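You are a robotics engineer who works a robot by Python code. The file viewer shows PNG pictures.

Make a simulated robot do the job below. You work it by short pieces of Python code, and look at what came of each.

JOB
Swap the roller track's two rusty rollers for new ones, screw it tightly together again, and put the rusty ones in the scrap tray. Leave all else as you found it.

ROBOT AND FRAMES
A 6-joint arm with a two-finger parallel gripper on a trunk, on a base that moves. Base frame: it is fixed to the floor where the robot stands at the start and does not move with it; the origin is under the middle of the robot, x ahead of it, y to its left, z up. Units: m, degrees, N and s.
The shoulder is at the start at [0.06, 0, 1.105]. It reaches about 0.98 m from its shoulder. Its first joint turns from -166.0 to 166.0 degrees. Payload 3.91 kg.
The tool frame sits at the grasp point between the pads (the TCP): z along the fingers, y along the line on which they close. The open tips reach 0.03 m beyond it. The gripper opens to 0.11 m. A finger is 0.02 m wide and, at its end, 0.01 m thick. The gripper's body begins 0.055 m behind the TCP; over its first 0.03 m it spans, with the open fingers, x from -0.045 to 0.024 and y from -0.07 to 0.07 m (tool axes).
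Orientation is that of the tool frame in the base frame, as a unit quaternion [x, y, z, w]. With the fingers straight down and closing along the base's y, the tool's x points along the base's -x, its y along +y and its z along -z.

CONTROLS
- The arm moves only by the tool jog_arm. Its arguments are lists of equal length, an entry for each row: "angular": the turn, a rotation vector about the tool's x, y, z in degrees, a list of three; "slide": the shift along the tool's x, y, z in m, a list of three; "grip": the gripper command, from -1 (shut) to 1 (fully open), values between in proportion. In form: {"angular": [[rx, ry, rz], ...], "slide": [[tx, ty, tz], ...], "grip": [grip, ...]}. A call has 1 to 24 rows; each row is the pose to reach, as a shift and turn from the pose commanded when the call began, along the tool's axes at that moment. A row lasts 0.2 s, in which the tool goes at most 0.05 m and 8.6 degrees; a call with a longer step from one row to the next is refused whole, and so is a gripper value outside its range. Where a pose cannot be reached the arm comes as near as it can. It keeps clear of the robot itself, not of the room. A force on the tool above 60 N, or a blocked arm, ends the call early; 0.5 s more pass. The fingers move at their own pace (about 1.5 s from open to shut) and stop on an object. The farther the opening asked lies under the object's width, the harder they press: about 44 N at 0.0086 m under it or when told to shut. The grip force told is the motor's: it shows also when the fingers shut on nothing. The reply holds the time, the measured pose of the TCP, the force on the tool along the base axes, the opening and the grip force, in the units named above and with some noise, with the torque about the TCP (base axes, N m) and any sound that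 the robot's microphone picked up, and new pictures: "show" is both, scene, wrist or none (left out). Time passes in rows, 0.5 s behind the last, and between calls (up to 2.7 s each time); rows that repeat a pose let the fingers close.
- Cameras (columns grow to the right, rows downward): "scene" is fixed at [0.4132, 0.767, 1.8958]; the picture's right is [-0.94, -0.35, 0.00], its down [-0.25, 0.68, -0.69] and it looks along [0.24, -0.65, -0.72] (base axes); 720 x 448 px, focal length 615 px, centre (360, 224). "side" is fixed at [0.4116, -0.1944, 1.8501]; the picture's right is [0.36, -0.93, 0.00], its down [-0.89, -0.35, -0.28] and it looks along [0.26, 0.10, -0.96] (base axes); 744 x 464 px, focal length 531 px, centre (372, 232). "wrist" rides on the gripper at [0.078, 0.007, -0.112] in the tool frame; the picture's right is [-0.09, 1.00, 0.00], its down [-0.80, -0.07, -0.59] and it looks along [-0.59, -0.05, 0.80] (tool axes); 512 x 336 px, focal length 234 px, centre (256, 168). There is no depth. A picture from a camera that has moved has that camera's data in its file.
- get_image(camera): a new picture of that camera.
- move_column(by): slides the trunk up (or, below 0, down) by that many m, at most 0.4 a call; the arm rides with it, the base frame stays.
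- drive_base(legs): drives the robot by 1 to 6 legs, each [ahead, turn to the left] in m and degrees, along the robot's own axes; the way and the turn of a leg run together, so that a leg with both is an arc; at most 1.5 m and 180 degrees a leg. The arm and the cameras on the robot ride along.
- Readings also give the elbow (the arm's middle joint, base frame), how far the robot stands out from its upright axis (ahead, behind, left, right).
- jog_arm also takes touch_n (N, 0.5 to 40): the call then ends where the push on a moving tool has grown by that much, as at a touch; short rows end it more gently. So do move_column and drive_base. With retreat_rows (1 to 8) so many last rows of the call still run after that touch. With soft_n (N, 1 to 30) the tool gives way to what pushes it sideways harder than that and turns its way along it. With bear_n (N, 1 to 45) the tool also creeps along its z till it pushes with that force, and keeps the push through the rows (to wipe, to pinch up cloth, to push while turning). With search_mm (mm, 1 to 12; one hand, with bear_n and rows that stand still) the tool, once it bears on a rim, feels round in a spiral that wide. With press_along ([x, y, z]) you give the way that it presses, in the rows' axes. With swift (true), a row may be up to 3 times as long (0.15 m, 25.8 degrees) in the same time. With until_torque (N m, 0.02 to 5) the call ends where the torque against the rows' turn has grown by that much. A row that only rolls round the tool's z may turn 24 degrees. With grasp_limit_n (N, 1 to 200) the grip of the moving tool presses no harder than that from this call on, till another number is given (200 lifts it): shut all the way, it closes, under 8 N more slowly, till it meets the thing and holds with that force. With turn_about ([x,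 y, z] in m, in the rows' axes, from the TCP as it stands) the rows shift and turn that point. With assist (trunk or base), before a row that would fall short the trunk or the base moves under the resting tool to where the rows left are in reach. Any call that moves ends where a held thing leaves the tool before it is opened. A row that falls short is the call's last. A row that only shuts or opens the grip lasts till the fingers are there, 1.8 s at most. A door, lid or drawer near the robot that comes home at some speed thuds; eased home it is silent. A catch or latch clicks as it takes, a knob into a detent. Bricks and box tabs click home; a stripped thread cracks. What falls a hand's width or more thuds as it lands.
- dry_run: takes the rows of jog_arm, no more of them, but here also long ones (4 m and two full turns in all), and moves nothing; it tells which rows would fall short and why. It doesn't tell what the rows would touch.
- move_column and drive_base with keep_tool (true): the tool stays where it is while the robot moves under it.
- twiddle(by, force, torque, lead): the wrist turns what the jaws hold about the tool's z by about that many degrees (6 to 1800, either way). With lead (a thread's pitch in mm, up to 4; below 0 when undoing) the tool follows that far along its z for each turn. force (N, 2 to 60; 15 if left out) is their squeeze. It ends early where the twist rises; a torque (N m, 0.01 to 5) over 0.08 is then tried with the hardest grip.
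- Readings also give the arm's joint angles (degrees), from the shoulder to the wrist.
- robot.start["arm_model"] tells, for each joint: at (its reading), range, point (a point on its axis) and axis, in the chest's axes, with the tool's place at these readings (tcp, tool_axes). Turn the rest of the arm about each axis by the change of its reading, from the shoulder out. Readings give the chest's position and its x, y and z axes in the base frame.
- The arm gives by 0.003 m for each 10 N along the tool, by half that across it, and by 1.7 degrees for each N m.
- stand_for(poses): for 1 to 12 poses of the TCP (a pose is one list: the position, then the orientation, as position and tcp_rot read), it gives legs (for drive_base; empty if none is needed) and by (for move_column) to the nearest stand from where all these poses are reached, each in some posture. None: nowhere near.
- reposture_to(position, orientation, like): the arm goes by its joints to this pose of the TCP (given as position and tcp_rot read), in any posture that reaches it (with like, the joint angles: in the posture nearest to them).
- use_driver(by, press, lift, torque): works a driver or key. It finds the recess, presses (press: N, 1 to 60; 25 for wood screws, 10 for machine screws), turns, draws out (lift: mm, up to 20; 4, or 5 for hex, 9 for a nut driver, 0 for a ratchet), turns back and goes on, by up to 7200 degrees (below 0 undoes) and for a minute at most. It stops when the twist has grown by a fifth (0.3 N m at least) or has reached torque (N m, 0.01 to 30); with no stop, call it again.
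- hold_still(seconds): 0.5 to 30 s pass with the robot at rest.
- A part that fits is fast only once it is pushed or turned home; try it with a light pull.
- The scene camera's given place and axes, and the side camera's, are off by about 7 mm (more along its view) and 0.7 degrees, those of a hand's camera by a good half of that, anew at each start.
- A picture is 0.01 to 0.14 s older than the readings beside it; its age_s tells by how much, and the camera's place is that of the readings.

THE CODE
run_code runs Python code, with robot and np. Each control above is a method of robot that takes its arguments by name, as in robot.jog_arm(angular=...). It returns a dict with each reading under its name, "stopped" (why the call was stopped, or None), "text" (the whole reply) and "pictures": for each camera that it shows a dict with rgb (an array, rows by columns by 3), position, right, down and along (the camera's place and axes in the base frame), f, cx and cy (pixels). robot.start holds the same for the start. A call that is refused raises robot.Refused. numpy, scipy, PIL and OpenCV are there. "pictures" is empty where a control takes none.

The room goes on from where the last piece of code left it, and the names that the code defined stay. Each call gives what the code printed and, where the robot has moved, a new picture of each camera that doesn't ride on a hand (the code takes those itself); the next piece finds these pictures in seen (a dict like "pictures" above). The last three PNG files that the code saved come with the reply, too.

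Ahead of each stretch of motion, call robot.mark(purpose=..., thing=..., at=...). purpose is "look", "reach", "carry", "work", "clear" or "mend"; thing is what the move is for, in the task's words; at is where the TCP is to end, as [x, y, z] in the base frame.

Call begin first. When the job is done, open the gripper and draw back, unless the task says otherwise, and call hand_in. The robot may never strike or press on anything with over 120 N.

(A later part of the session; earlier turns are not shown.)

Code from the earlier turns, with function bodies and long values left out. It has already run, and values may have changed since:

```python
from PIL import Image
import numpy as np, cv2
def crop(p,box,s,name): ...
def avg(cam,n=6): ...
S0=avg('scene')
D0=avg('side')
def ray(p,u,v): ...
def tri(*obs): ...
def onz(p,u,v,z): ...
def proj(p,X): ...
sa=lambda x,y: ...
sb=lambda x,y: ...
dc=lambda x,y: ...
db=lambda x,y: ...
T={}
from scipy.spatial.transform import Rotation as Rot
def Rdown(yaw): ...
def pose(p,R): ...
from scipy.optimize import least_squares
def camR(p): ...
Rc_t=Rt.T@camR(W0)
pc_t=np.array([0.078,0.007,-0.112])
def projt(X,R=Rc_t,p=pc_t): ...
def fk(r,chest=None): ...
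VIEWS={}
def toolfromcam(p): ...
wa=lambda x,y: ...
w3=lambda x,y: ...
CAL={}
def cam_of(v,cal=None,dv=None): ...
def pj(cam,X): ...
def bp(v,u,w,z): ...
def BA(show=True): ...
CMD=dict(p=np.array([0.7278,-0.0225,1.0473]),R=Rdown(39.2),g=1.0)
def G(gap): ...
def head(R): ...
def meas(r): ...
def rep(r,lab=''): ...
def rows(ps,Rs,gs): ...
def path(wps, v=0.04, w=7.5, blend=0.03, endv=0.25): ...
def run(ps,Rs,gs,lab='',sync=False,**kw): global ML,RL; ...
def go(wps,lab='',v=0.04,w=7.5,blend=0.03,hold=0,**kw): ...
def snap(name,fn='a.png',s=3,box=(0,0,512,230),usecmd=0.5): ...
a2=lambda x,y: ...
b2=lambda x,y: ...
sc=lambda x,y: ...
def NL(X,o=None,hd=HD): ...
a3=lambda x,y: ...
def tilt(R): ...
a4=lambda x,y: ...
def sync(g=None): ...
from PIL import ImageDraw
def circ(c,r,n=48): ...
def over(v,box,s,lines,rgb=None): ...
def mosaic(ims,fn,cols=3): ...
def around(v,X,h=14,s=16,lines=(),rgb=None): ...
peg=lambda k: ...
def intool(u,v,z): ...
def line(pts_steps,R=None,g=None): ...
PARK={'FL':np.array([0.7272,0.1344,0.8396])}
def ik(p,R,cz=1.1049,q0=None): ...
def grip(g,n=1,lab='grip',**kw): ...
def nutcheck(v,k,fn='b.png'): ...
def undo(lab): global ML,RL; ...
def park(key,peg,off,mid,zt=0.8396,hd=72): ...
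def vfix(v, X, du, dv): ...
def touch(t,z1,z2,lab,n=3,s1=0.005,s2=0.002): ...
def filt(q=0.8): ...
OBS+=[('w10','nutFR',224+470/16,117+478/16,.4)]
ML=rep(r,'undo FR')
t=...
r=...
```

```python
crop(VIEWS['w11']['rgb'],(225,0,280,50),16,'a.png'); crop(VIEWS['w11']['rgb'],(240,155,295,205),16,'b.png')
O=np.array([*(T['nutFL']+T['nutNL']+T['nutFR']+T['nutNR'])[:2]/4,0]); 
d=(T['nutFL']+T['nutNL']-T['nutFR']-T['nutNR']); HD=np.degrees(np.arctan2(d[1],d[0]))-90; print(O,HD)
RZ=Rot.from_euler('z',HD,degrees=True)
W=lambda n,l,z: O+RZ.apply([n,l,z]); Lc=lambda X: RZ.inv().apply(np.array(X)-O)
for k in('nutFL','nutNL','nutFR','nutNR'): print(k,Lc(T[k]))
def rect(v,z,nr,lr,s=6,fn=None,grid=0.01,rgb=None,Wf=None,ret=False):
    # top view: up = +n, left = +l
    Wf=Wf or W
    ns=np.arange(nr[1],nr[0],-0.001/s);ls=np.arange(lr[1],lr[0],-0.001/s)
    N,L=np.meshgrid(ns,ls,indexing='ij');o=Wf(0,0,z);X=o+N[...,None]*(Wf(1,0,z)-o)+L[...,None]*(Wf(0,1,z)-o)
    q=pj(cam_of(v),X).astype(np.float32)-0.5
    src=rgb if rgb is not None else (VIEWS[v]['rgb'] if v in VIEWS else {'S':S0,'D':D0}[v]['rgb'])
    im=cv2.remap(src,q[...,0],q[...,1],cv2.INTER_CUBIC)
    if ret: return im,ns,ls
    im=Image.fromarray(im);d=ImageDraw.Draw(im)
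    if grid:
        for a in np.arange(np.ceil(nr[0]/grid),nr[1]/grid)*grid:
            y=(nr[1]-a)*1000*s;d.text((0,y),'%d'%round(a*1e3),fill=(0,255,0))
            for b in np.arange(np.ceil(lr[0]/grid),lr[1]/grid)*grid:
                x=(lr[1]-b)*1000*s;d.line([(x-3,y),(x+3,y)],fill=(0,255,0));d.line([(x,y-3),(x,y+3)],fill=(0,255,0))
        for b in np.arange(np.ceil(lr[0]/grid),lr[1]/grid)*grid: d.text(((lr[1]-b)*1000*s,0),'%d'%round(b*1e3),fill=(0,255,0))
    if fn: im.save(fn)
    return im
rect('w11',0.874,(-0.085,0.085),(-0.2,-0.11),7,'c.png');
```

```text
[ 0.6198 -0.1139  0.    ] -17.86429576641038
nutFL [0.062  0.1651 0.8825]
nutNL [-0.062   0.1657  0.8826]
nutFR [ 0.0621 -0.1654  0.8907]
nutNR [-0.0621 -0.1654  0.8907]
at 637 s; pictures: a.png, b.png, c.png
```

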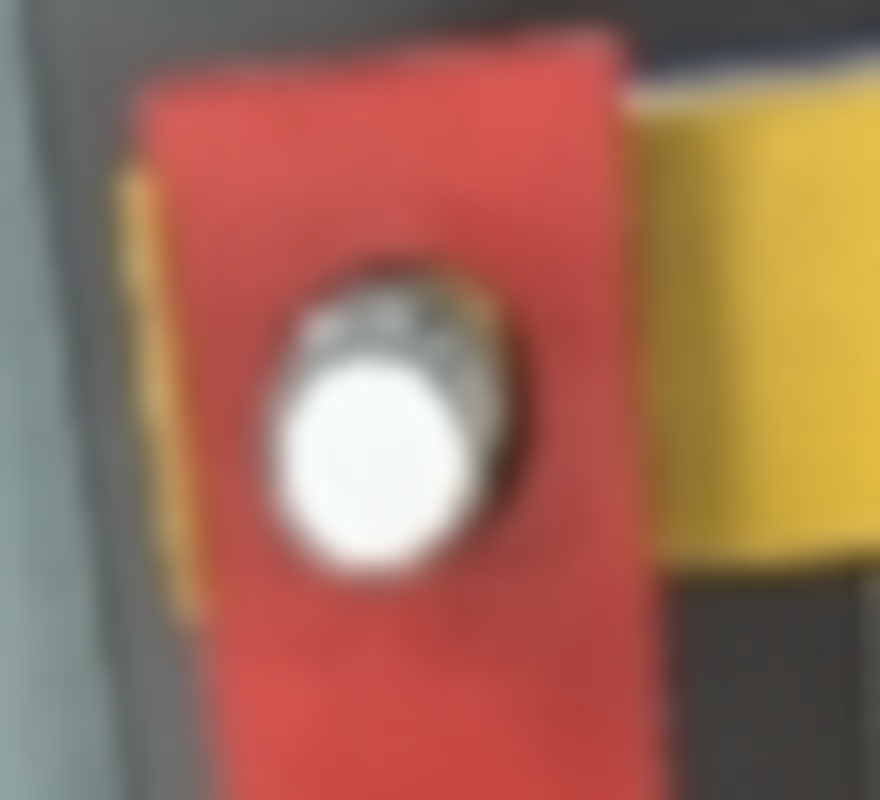

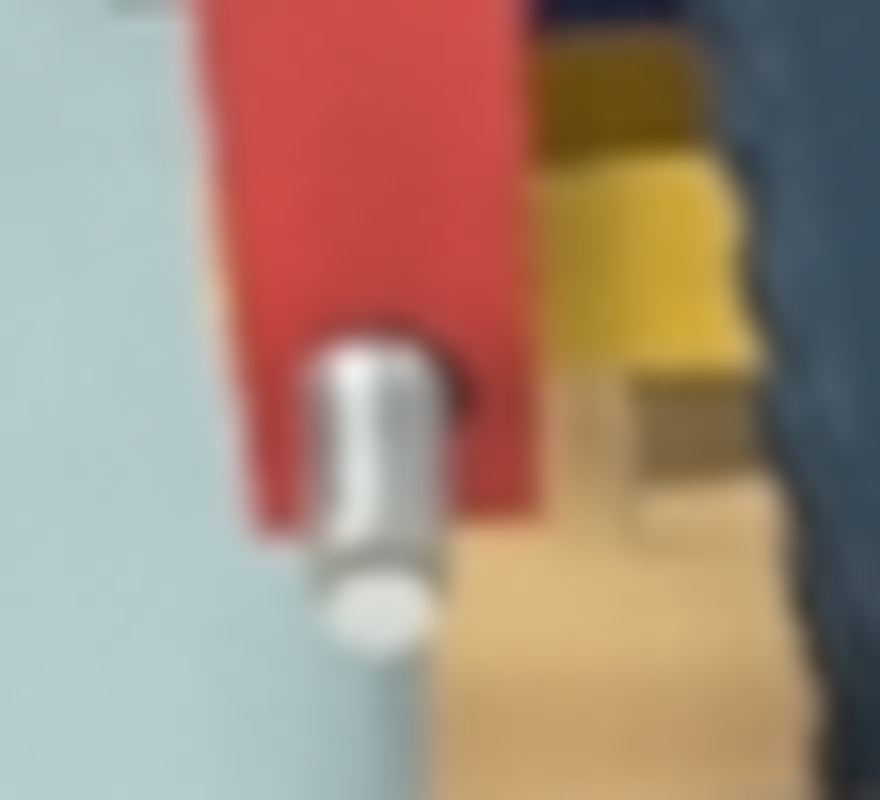

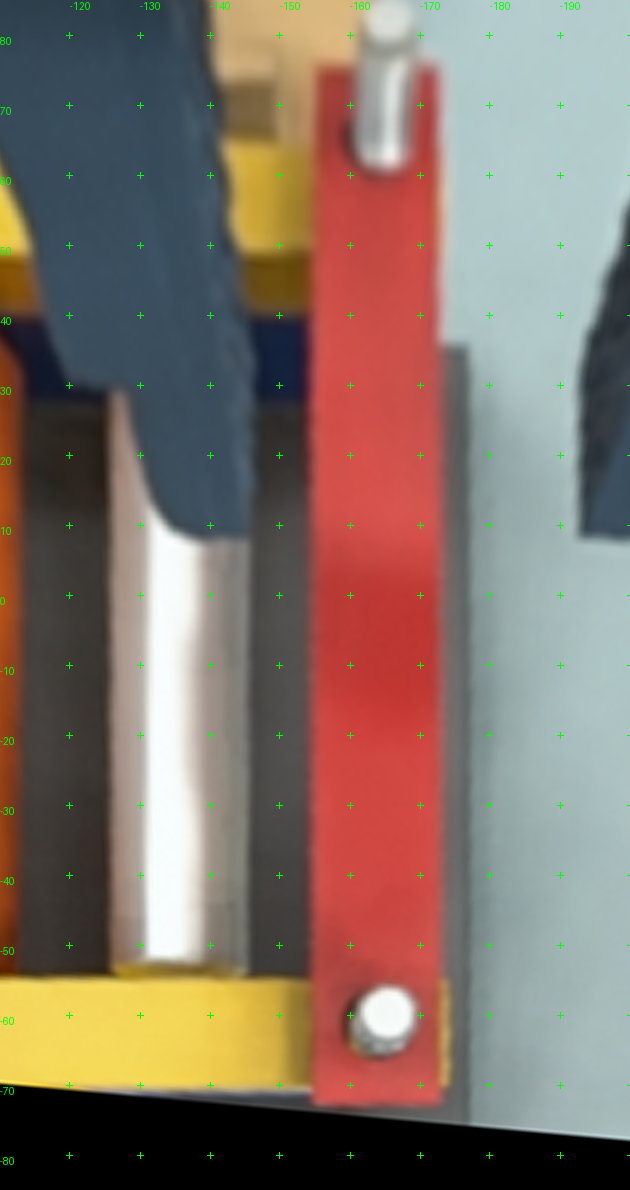

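```python
print('tool local',Lc(CMD['p']))
t=W(0.001,-0.1643,0.895)
r=go([(t,Rdown(-17.95),G(0.030))],'at bar',v=0.02); filt(0.4)
snap('w12',fn=None,usecmd=1)
print(Lc(CMD['p']))
rect('w12',0.8747,(-0.085,0.085),(-0.2,-0.13),7,'c.png');
```

```text
tool local [ 0.0001 -0.1666  0.9404]
at bar t 638.7 stop None | p [ 0.5706 -0.2711  0.8942] hd -17.80 | dev mm rd [ 0.2 -0.8 -1.3] cam [ 0.8 -1.  -0.3] fk [ 0.1 -0.  -0.5] rot [0.11 0.03 0.15]
   F [0.6, -0.1, 0.9] M [0.0, -0.01, 0.02] gap 0.0302 gf 0.1 q [95.3, 35.1, 0.0, 117.5, 0.1, 27.5, -38.3] chest z 1.1045
   >> joints allow a turn about the tool's z of: [210.0, -130.0]
[ 0.0013 -0.1646  0.8945]
at 639 s; pictures: scene, side, c.png
```

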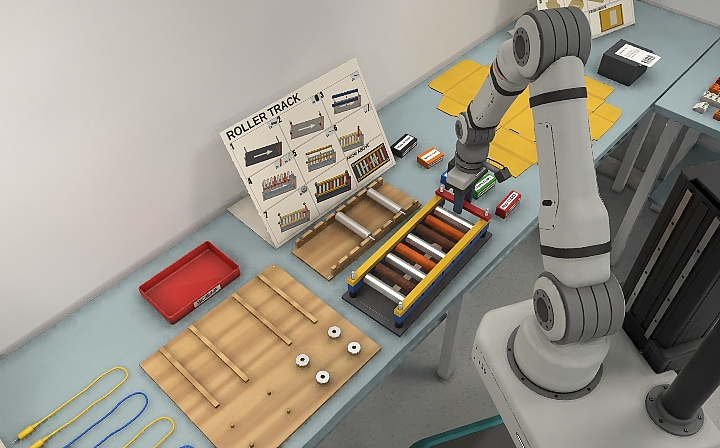

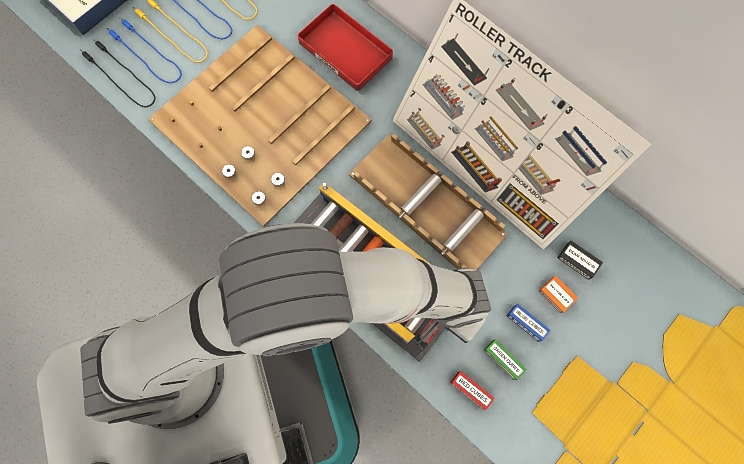

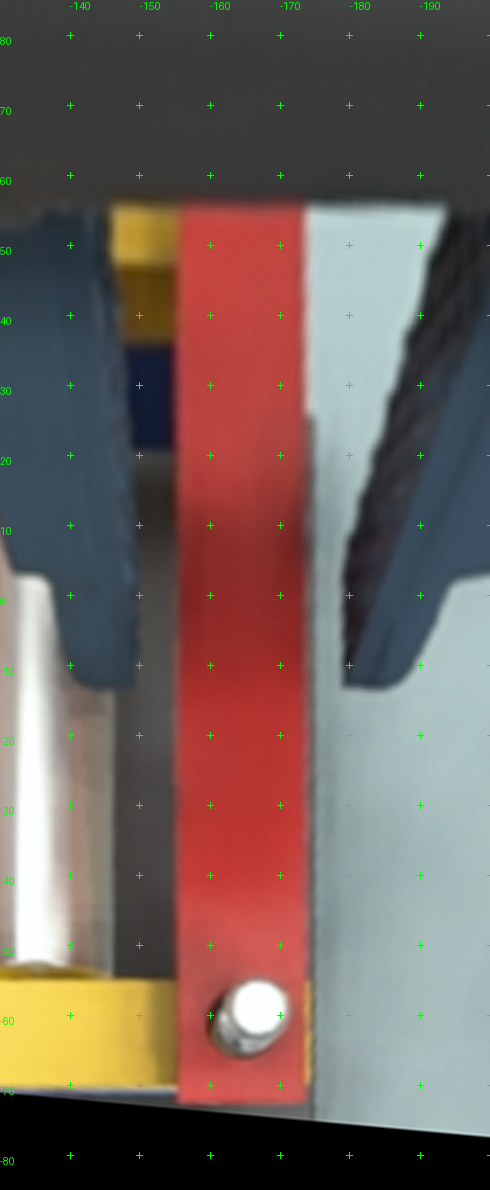

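```python
r=grip(-1,1,'grip bar',grasp_limit_n=35)
snap('w13',fn=None,usecmd=1)
GR={'bar':dict(cmd=CMD['p'].copy(),p=ML['p'].copy(),R=ML['R'],view='w13')}
Ob=np.mean([T['bat%dn'%i] for i in range(1,5)],0); HB=68.5; RB=Rot.from_euler('z',HB-90,degrees=True); print(Ob)
WB=lambda n,l,z: np.array([Ob[0],Ob[1],0])+RB.apply([n,l,z])
for k in['bat%d%s'%(i,s) for i in range(1,5) for s in 'nf']: print(k,RB.inv().apply(T[k]-[Ob[0],Ob[1],0]))
tb=WB(0.150,0,0)
F=np.array(r.get('mean force',r['ft_force']))
if np.hypot(*F[:2])<3:
    robot.mark(purpose='carry',thing='red end bar',at=[tb[0],tb[1],0.842])
    p0=CMD['p'].copy()
    r=run(*line([(p0+[0,0,0.034],0.005)]),'lift bar',touch_n=10)
    snap('w14',usecmd=0.5)
```

```text
grip bar t 639.9 stop None | p [ 0.5705 -0.2712  0.8944] hd -17.80 | dev mm rd [ 0.  -0.8 -0.5] cam [ 0.5 -0.8  0.4] fk [-0.3  0.6  0. ] rot [0.14 0.05 0.15]
   F [-0.03, 0.05, 0.34] M [-0.01, 0.01, -0.01] gap 0.0166 gf 32.8 q [95.3, 35.1, 0.0, 117.5, 0.1, 27.6, -38.3] chest z 1.1045
   >> joints allow a turn about the tool's z of: [210.0, -130.0]
[0.8258 0.2407 0.8125]
bat1n [-0.     -0.13    0.8125]
bat1f [ 0.1791 -0.1307  0.8125]
bat2n [ 0.0002 -0.0567  0.8125]
bat2f [ 0.181  -0.0574  0.8125]
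bat3n [-0.0001  0.0569  0.8125]
bat3f [0.1807 0.0556 0.8125]
bat4n [-0.0001  0.1299  0.8125]
bat4f [0.1809 0.1289 0.8125]
lift bar t 641.7 stop None | p [ 0.5708 -0.2701  0.9281] hd -17.77 | dev mm rd [ 0.4  0.6 -0.8] cam [0.1 0.3 0.2] fk [ 0.3  1.3 -0.3] rot [0.14 0.06 0.18]
   F [-0.5, -0.7, 0.3] M [-0.01, 0.01, -0.03] gap 0.0166 gf 32.6 q [95.2, 31.0, 0.0, 117.4, 0.1, 31.8, -38.3] chest z 1.1045
   >> joints allow a turn about the tool's z of: [210.0, -130.0]
at 642 s; pictures: scene, side, a.png
```

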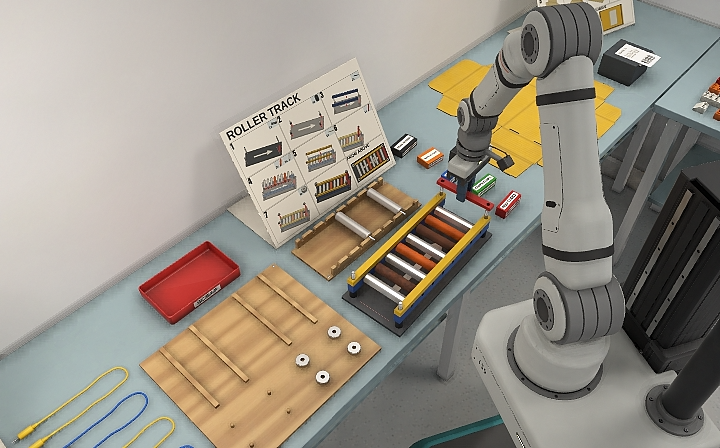

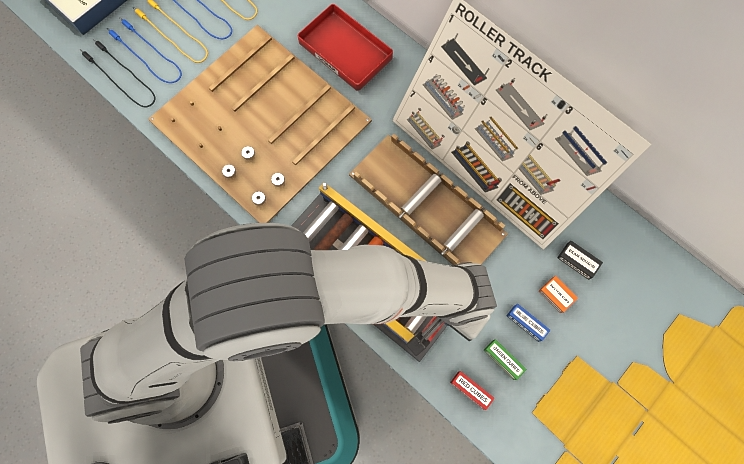

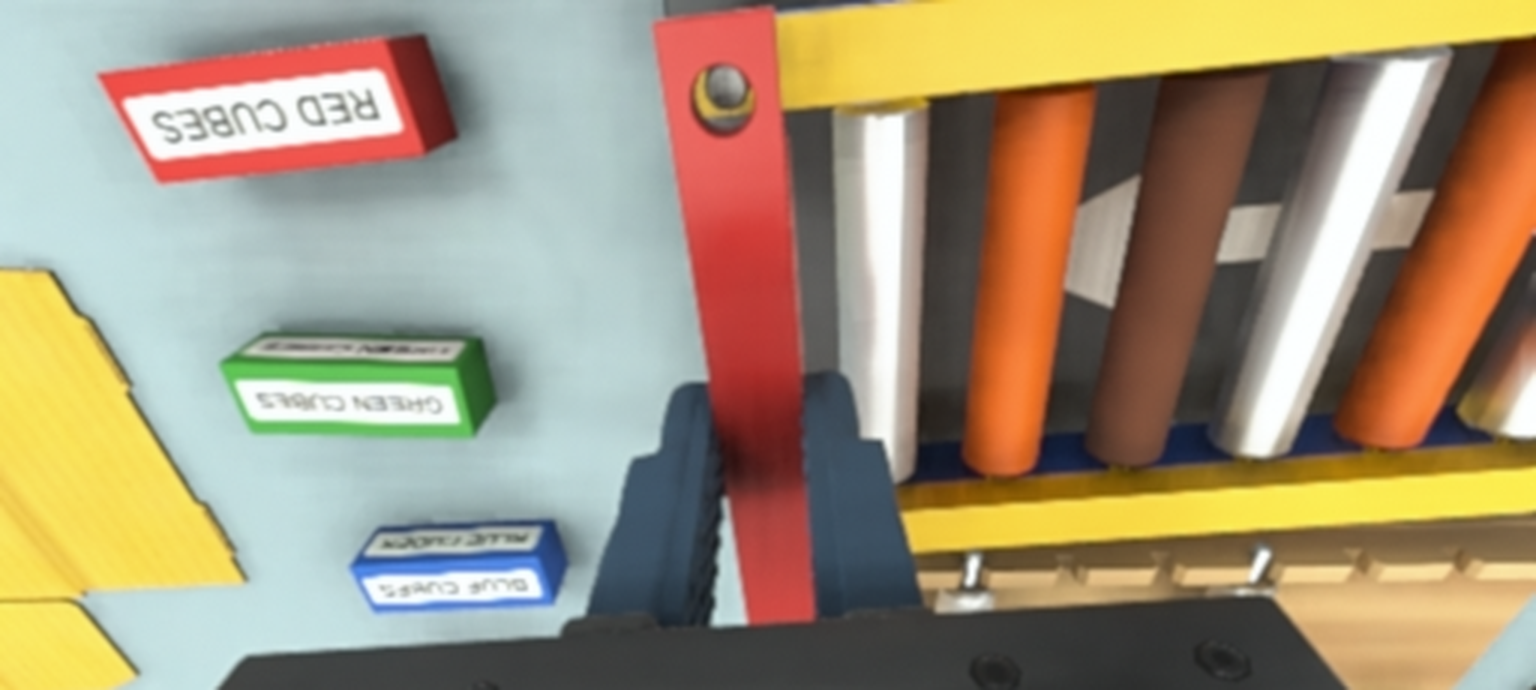

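```python
filt(0.4)
print('card corners',[bp('D',*uv,0.803) for uv in[(393,121),(543,248)]], tri((S0,220,132),(D0,456,-3))[0], tri((S0,356,57),(D0,651,144))[0])
p0=CMD['p'].copy()
r=go([(p0+[0.01,0.02,0.03],Rdown(-14),None),([0.75,0.03,0.965],Rdown(38),None),(tb+[-0.015,-0.012,0.91],Rdown(HB),None),(tb+[0,0,0.855],Rdown(HB),None)],'bar over lane',v=0.04,blend=0.025); filt()
snap('w15',usecmd=1)
r=touch(tb,0.846,0.835,'bar down')
snap('w16',fn='b.png',usecmd=0)
```

```text
card corners [array([ 0.9485, -0.0393,  0.803 ]), array([ 0.7889, -0.4241,  0.803 ])] [ 1.0535 -0.097   1.1008] [ 0.8906 -0.4596  1.1121]
bar over lane t 646.0 stop None | p [0.9654 0.1866 0.8542] hd 68.58 | dev mm rd [ 0.3  0.9 -1.2] cam [ 1.1  0.6 -0.2] fk [-0.6  1.2 -0.5] rot [-0.05 -0.17  0.08]
   F [0.5, -0.2, -0.3] M [-0.01, -0.02, -0.02] gap 0.0166 gf 32.7 q [32.9, 58.3, 0.0, 74.5, -0.1, 47.1, -62.2] chest z 1.1045
   >> joints allow a turn about the tool's z of: [230.0, -110.0]
bar down t 648.0 stop stopped in row 8: the force on the tool changed by as much as was asked; the commanded pose now lies on the row's line, as far along as the tool got | p [0.9656 0.1854 0.841 ] hd 68.57 | dev mm rd [ 0.4 -0.5  6. ] cam [ 0.  -0.6  5.9] fk [0.2 0.2 6. ] rot [-0.09 -0.1   0.07]
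   F [0.6, 0.9, 0.2] M [-0.05, 0.04, 0.02] gap 0.0166 gf 33.4 q [33.0, 59.7, 0.0, 74.0, -0.1, 46.2, -62.2] chest z 1.1045
   >> joints allow a turn about the tool's z of: [230.0, -110.0]
   >> stopped in row 8: the force on the tool changed by as much as was asked; the commanded pose now lies on the row's line, as far along as the tool got
   (synced)
at 648 s; pictures: scene, side, a.png, b.png
```

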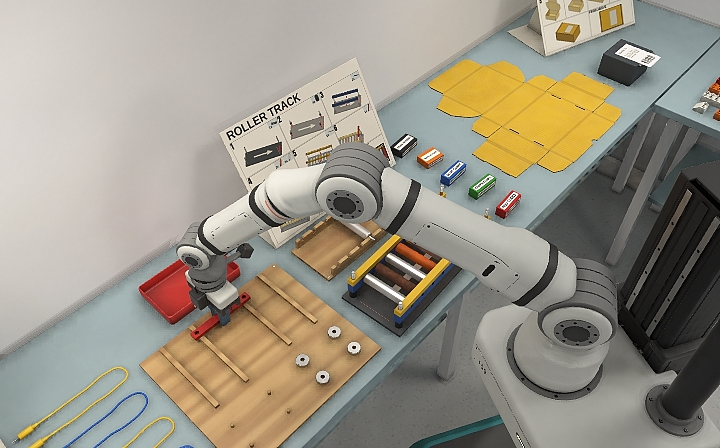

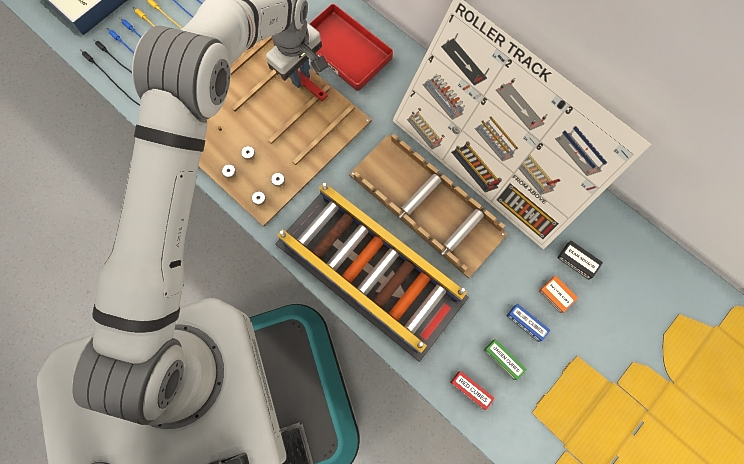

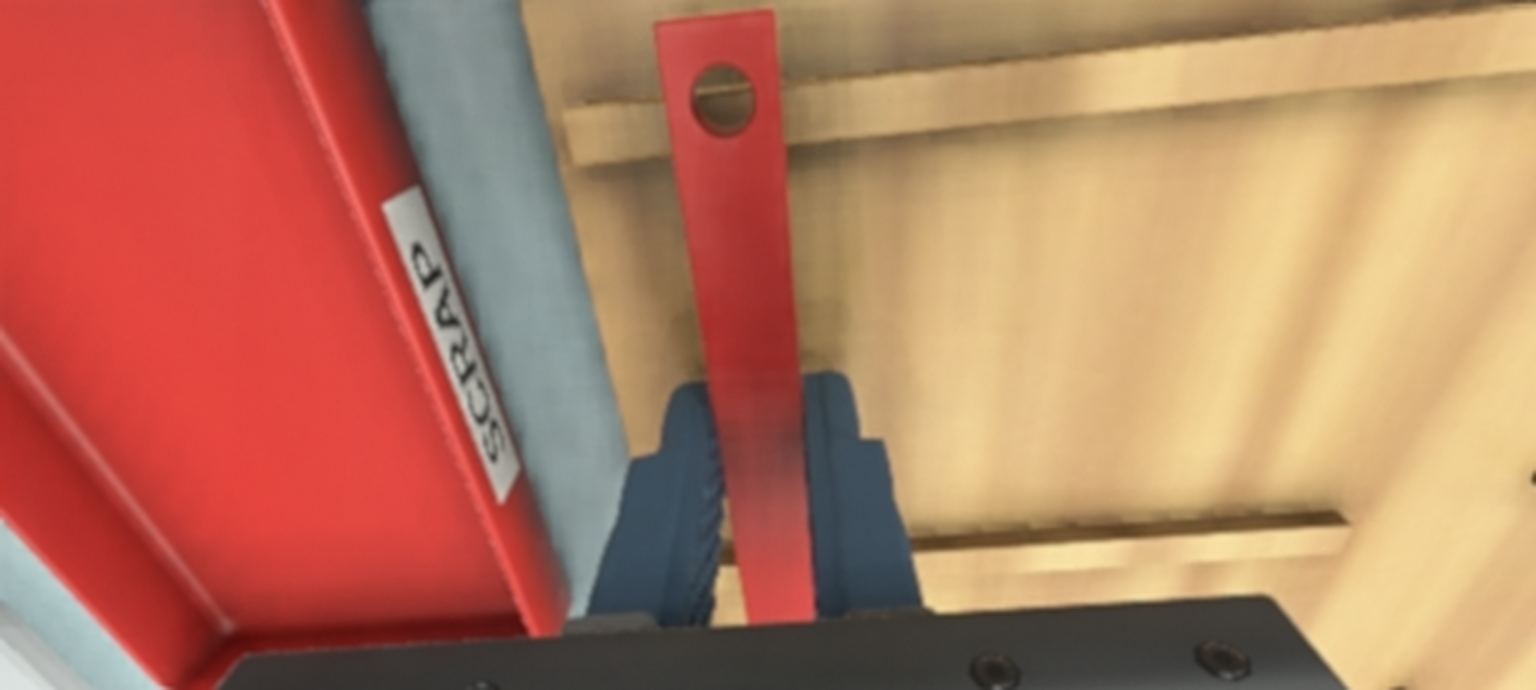

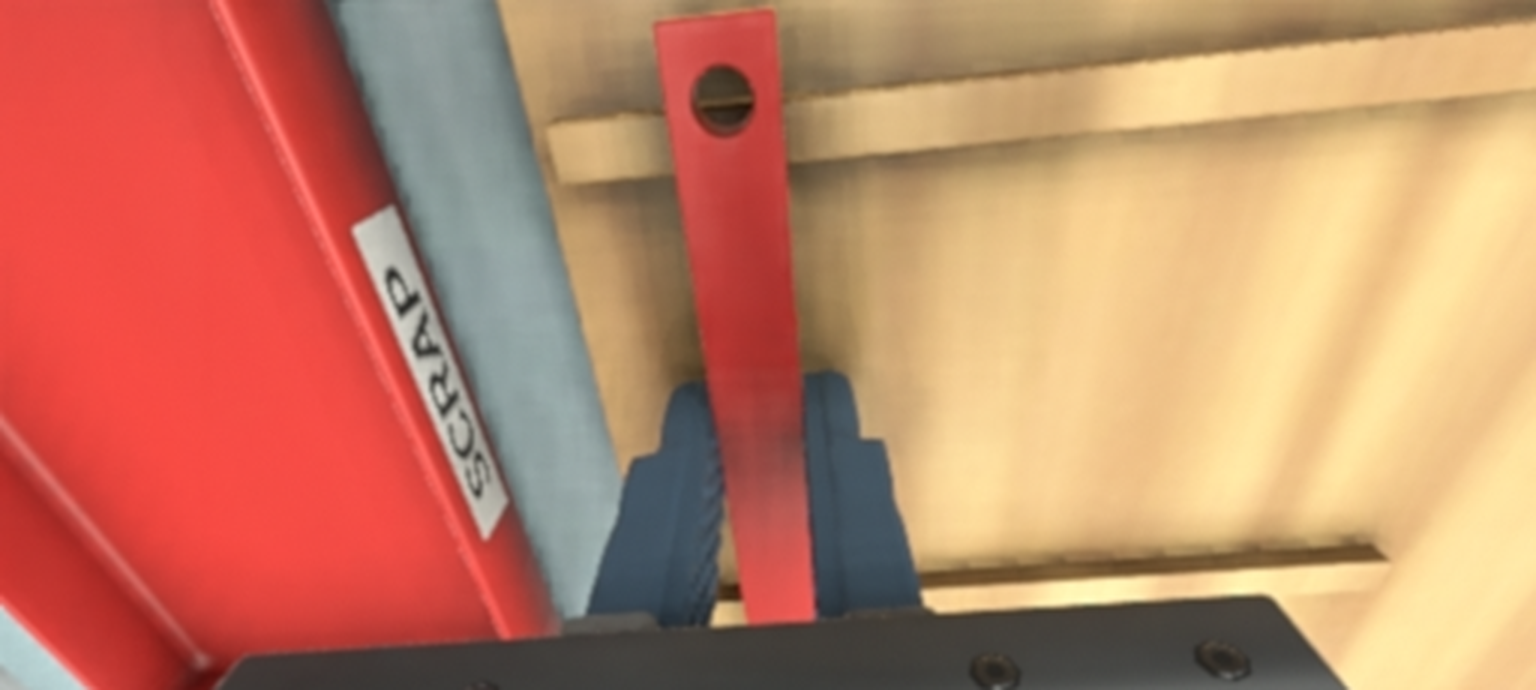

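```python
PARK['bar']=dict(p=ML['p'].copy(),cmd=CMD['p'].copy(),R=ML['R'])
a=rect('w11',0.851,(-0.08,0.08),(-0.18,0.18),4);b=rect('w2',0.851,(-0.08,0.08),(-0.18,0.18),4)
mosaic([a,b],'a.png',1)
print(Lc(cam_of('w11')[0]),Lc(cam_of('w2')[0]))
rect('w4',0.8667,(0.03,0.09),(0.08,0.18),10,'b.png');
```

```text
[-0.0759 -0.1584  1.0468] [-0.0143  0.1742  1.0617]
at 648 s; pictures: a.png, b.png
```

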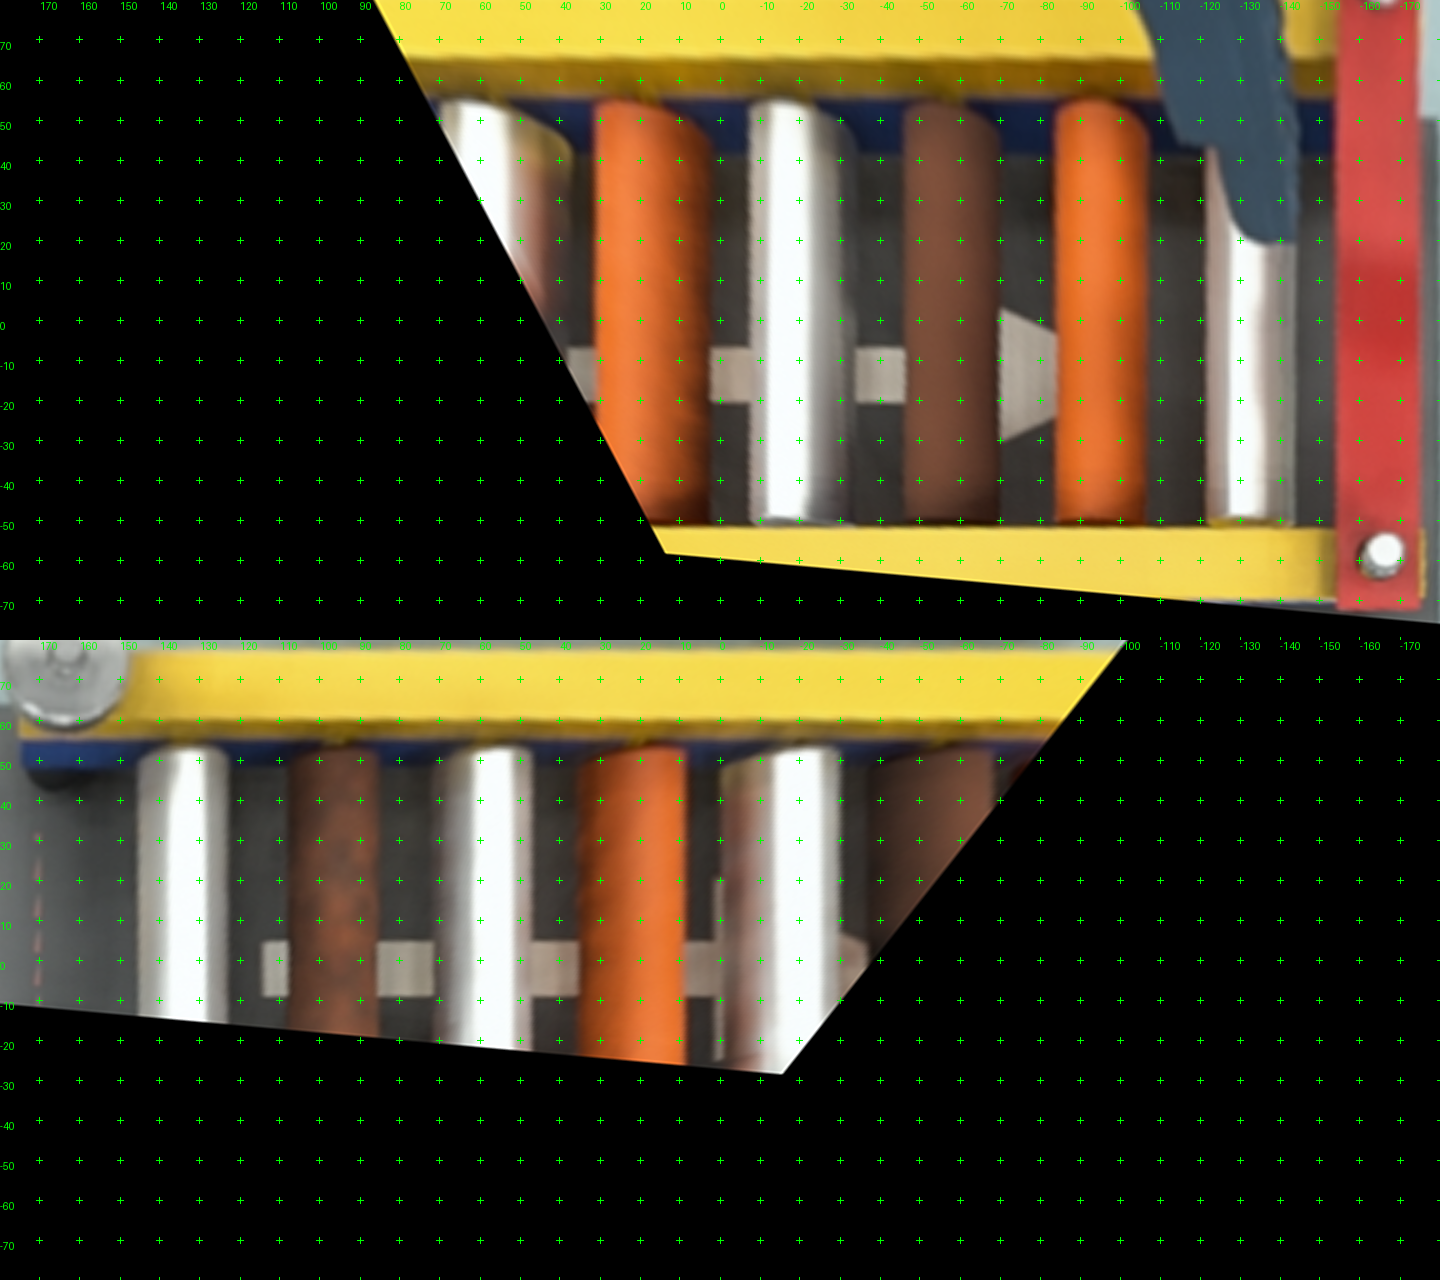

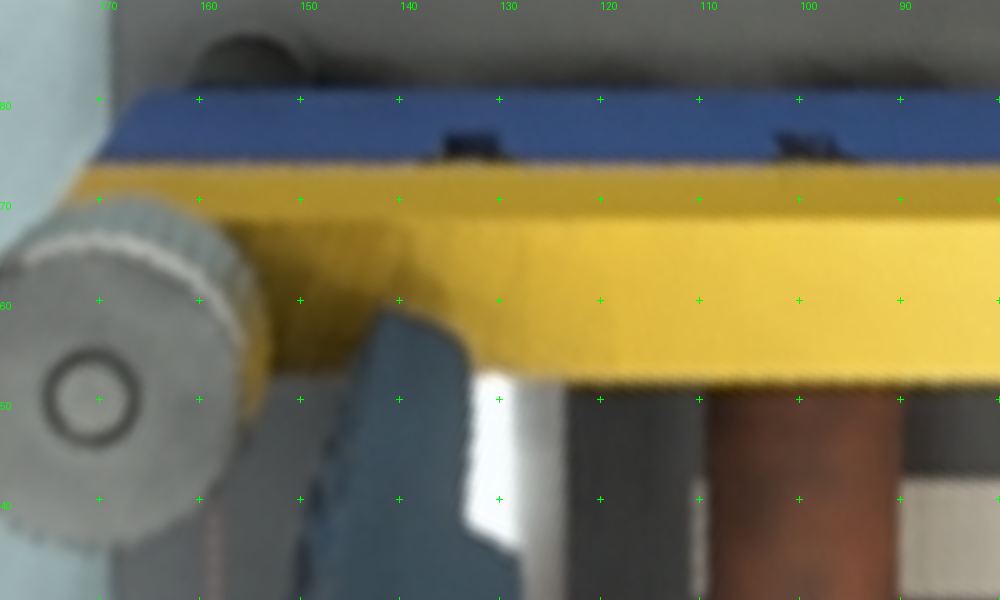

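```python
robot.mark(purpose='clear',thing='red end bar',at=CMD['p'].tolist()); grip(G(0.030))
snap('w17',fn=None,usecmd=0); PARK['bar']['view']='w17'
t=W(0.062,0.0003,0.8875)
robot.mark(purpose='reach',thing='far yellow rail',at=t.tolist())
p0=CMD['p'].copy()
r=go([(p0+[0,0,0.04],None,None),([0.83,0.06,0.95],Rdown(70),None),(t+[0.012,0.015,0.06],Rdown(HD+90),None),(t+[0,0,0.028],Rdown(HD+90),None)],'over far rail',v=0.04,blend=0.02); filt()
snap('w18',usecmd=1); print(Lc(CMD['p']))
rect('w18',0.867,(0.02,0.10),(-0.09,0.07),8,'b.png');
```

```text
grip t 648.5 stop None | p [0.9644 0.1863 0.8405] hd 68.53 | dev mm rd [-0.6  0.3 -0.4] cam [-1.4  0.5 -0.6] fk [-1.   0.9 -0.4] rot [-0.13 -0.1   0.03]
   F [-0.11, -0.37, 0.63] M [0.02, -0.02, 0.0] gap 0.0298 gf 0.1 q [32.9, 59.6, 0.0, 74.3, -0.2, 46.0, -62.1] chest z 1.1045
   >> joints allow a turn about the tool's z of: [230.0, -110.0]
over far rail t 652.0 stop None | p [ 0.6788 -0.1341  0.915 ] hd 72.21 | dev mm rd [-0.4 -1.8 -0.3] cam [ 0.5 -1.6 -0.7] fk [ 0.  -1.  -0.5] rot [-0.01  0.02  0.07]
   F [0.1, 0.5, -0.5] M [-0.02, -0.01, -0.01] gap 0.0298 gf 0.0 q [73.2, 30.8, 0.0, 121.3, -0.2, 27.9, -106.0] chest z 1.1045
   >> joints allow a turn about the tool's z of: [280.0, -60.0]
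[ 0.0623 -0.0009  0.9151]
at 652 s; pictures: scene, side, a.png, b.png
```

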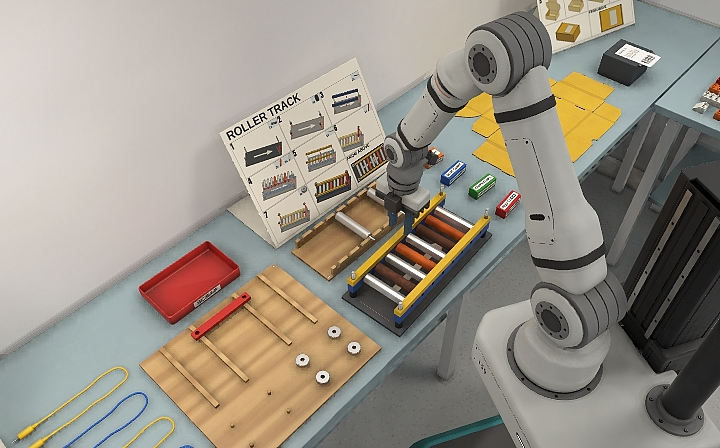

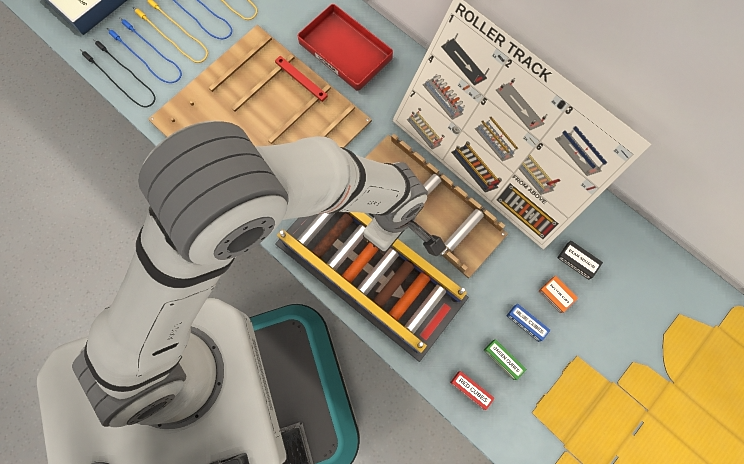

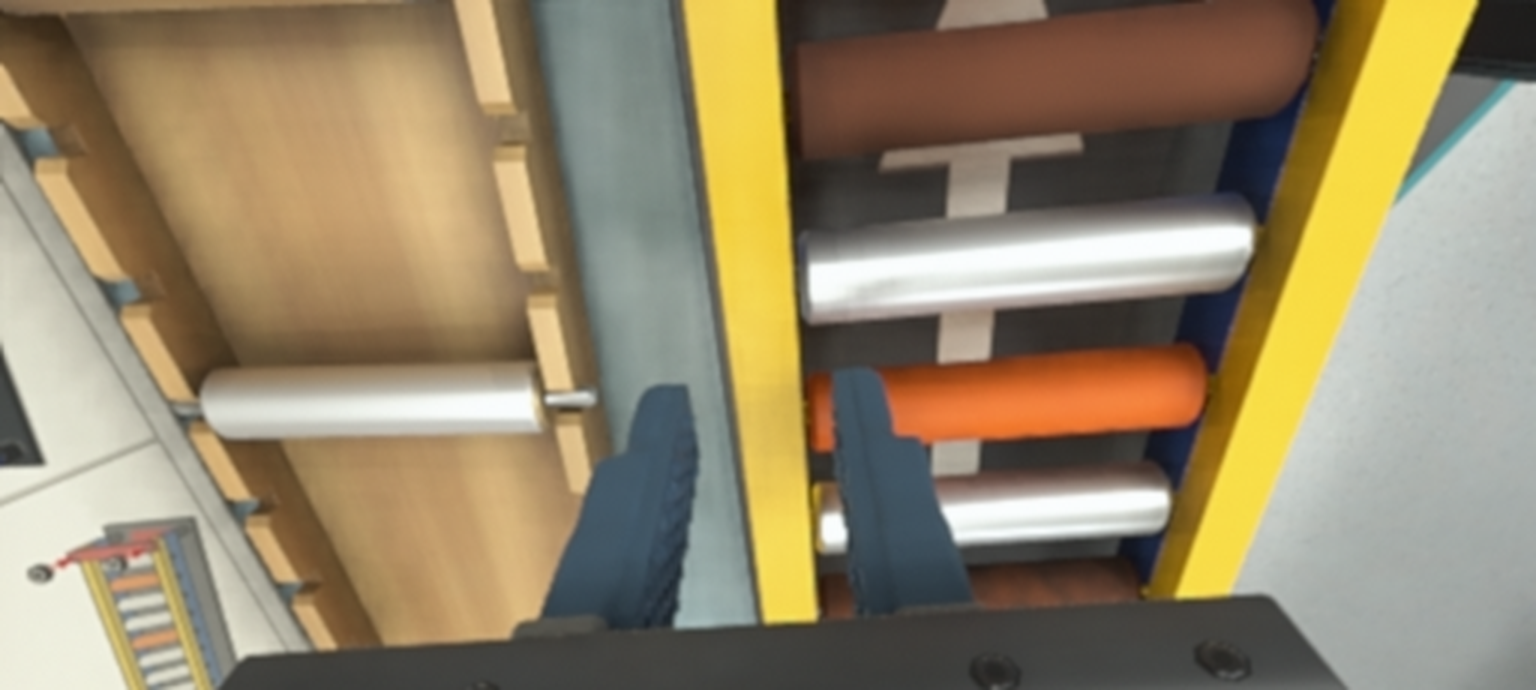

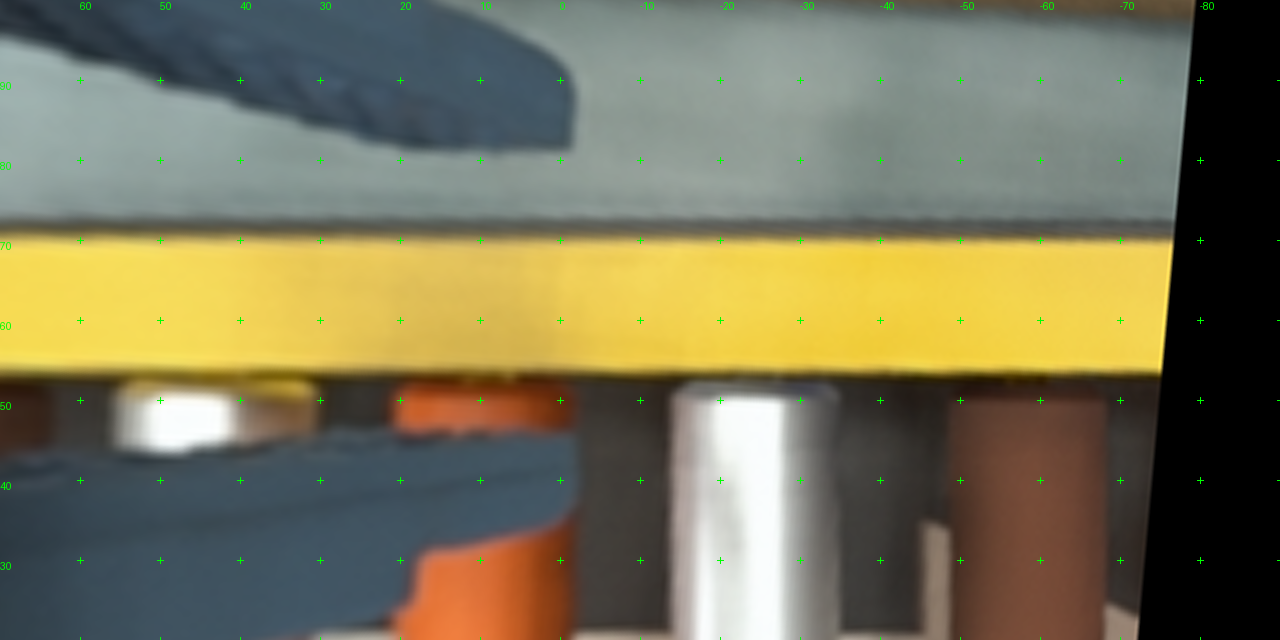

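```python
def toolcam():
    c=CAL['W'];return (pc_t+Rc_t@c[:3],Rc_t@Rot.from_rotvec(c[3:]).as_matrix(),233.5,256,168)
def strip(rgb,z,col,xs,w=0.016,y0=0):
    # centre line (y over x, tool frame) of a coloured strip lying at tool depth z
    ys=np.arange(-w,w,0.0001)+y0;out=[]
    for x in xs:
        X=np.stack([np.full((5,len(ys)),x)+np.linspace(-.001,.001,5)[:,None],np.tile(ys,(5,1)),np.full((5,len(ys)),z)],-1)
        q=pj(toolcam(),X).astype(np.float32)-0.5;c=cv2.remap(rgb,q[...,0],q[...,1],cv2.INTER_CUBIC).astype(float).mean(0)
        s=(c[:,0]-c[:,1]) if col=='r' else (np.minimum(c[:,0],c[:,1])-c[:,2])
        m=len(ys)//2;top=np.median(s[m-30:m+30]);e=[]
        for sg in(-1,1):
            i=m
            while 0<i<len(ys)-1 and s[i]>0.5*top: i+=sg
            e.append(ys[i])
        out.append((x,(e[0]+e[1])/2,e[1]-e[0],*e))
    out=np.array(out);ok=abs(out[:,2]-np.median(out[:,2]))<0.0005
    k=np.polyfit(out[ok,0],out[ok,1],1);print('y0 %.2f mm, slope %.2f deg, width %.2f, n %d, rms %.2f'%(k[1]*1e3,np.degrees(k[0]),np.median(out[:,2])*1e3,ok.sum(),1e3*np.std(out[ok,1]-np.polyval(k,out[ok,0]))))
    return k
xs=np.r_[np.arange(-0.05,-0.02,0.004),np.arange(0.02,0.052,0.003),0.069,0.071]
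for v in('w12','w13','w14','w15','w16','w17'): print(v,end=' ');strip(VIEWS[v]['rgb'],0.0205,'r',xs)
strip(VIEWS['w18']['rgb'],0.048,'y',np.arange(-0.06,0.072,0.004))
```

```text
w12 y0 0.22 mm, slope -0.13 deg, width 18.70, n 21, rms 0.07
w13 y0 0.20 mm, slope -0.53 deg, width 19.20, n 13, rms 0.07
w14 y0 0.07 mm, slope -0.36 deg, width 18.50, n 13, rms 0.05
w15 y0 -0.69 mm, slope 0.23 deg, width 18.80, n 18, rms 0.06
w16 y0 -0.67 mm, slope 0.25 deg, width 18.90, n 16, rms 0.06
w17 y0 -1.22 mm, slope -0.02 deg, width 19.10, n 21, rms 0.07
y0 0.53 mm, slope 0.18 deg, width 16.80, n 25, rms 0.06
at 652 s; pictures: none, as the robot has not moved
```

```python
def strip(rgb,z,hw,xs,y0=0,lab=''):
    ys=np.arange(-0.003,0.003,0.00005);E=[[],[]]
    for x in xs:
        for j,sg in enumerate((-1,1)):
            yy=ys+y0+sg*hw
            X=np.stack([np.full((5,len(ys)),x)+np.linspace(-.001,.001,5)[:,None],np.tile(yy,(5,1)),np.full((5,len(ys)),z)],-1)
            q=pj(toolcam(),X).astype(np.float32)-0.5;c=cv2.remap(rgb.astype(np.float32),q[...,0],q[...,1],cv2.INTER_CUBIC).mean(0)
            c=cv2.GaussianBlur(c[None],(0,0),5)[0];g=np.linalg.norm(np.gradient(c,axis=0),axis=1);g=np.clip(g-0.5*g.max(),0,None)
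            E[j].append((g*yy).sum()/g.sum())
    ks=[]
    for e in E:
        e=np.array(e);s=least_squares(lambda k:(np.polyval(k,xs)-e)/1e-4,[0,np.median(e)],loss='cauchy');ks.append(s.x)
    k=(ks[0]+ks[1])/2
    print(lab,'y0 %.2f mm, slope %.2f deg (%.2f, %.2f), width %.2f'%(k[1]*1e3,np.degrees(k[0]),np.degrees(ks[0][0]),np.degrees(ks[1][0]),(ks[1][1]-ks[0][1])*1e3));return k
xs=np.r_[np.arange(-0.05,-0.03,0.003),np.arange(0.02,0.072,0.003)]
for v in('w12','w13','w14','w15','w16','w17'): strip(VIEWS[v]['rgb'],0.0205,0.009,xs,lab=v)
strip(VIEWS['w18']['rgb'],0.048,0.008,np.arange(-0.06,0.072,0.004))
```

```text
w12 y0 -0.04 mm, slope -0.21 deg (-0.52, 0.09), width 18.84
w13 y0 -0.56 mm, slope -0.01 deg (-0.45, 0.43), width 18.20
w14 y0 0.05 mm, slope -0.42 deg (-0.21, -0.63), width 18.97
w15 y0 -0.60 mm, slope 0.12 deg (-0.06, 0.30), width 17.97
w16 y0 -0.63 mm, slope 0.18 deg (0.02, 0.33), width 18.08
w17 y0 -1.21 mm, slope 0.04 deg (0.05, 0.03), width 18.50
 y0 0.34 mm, slope 0.27 deg (0.35, 0.20), width 16.62
at 652 s; pictures: none, as the robot has not moved
```

```python
t=W(0.0617,0.0003,0.8875)
r=go([(t,Rdown(HD+90-0.15),None)],'at far rail',v=0.015); filt(0.4)
snap('w19',fn=None,usecmd=1); xr=np.r_[np.arange(-0.05,-0.03,0.003),np.arange(0.02,0.072,0.003)]
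strip(VIEWS['w19']['rgb'],0.0205,0.008,xr)
r=grip(-1,1,'grip rail',grasp_limit_n=200)
snap('w20',usecmd=1); strip(VIEWS['w20']['rgb'],0.0205,0.008,xr)
GR['far']=dict(cmd=CMD['p'].copy(),p=ML['p'].copy(),R=ML['R'],view='w20'); print(Lc(ML['p']))
```

```text
at far rail t 653.0 stop None | p [ 0.6778 -0.1313  0.8878] hd 72.23 | dev mm rd [-0.7  0.8  0.1] cam [-0.5  1.8  0.1] fk [-0.9  1.5  0.6] rot [-0.01  0.09  0.25]
   F [-0.3, -0.3, -0.5] M [0.02, 0.02, -0.03] gap 0.0298 gf 0.1 q [73.0, 34.1, 0.0, 121.7, -0.3, 24.3, -105.7] chest z 1.1045
   >> joints allow a turn about the tool's z of: [280.0, -60.0]
 y0 -0.84 mm, slope 0.11 deg (0.20, 0.03), width 16.64
grip rail t 653.8 stop None | p [ 0.6781 -0.1314  0.8875] hd 72.23 | dev mm rd [-0.1 -0.1 -0.3] cam [ 0.1  0.9 -0.3] fk [-0.   0.4  0. ] rot [-0.01  0.09  0.24]
   F [-0.11, -0.34, 0.11] M [0.06, -0.02, -0.03] gap 0.0151 gf 44.3 q [73.0, 34.2, 0.0, 121.6, -0.3, 24.3, -105.7] chest z 1.1045
   >> joints allow a turn about the tool's z of: [280.0, -60.0]
 y0 -0.64 mm, slope 0.67 deg (0.43, 0.91), width 16.00
[0.0609 0.0012 0.8875]
at 654 s; pictures: scene, side, a.png
```

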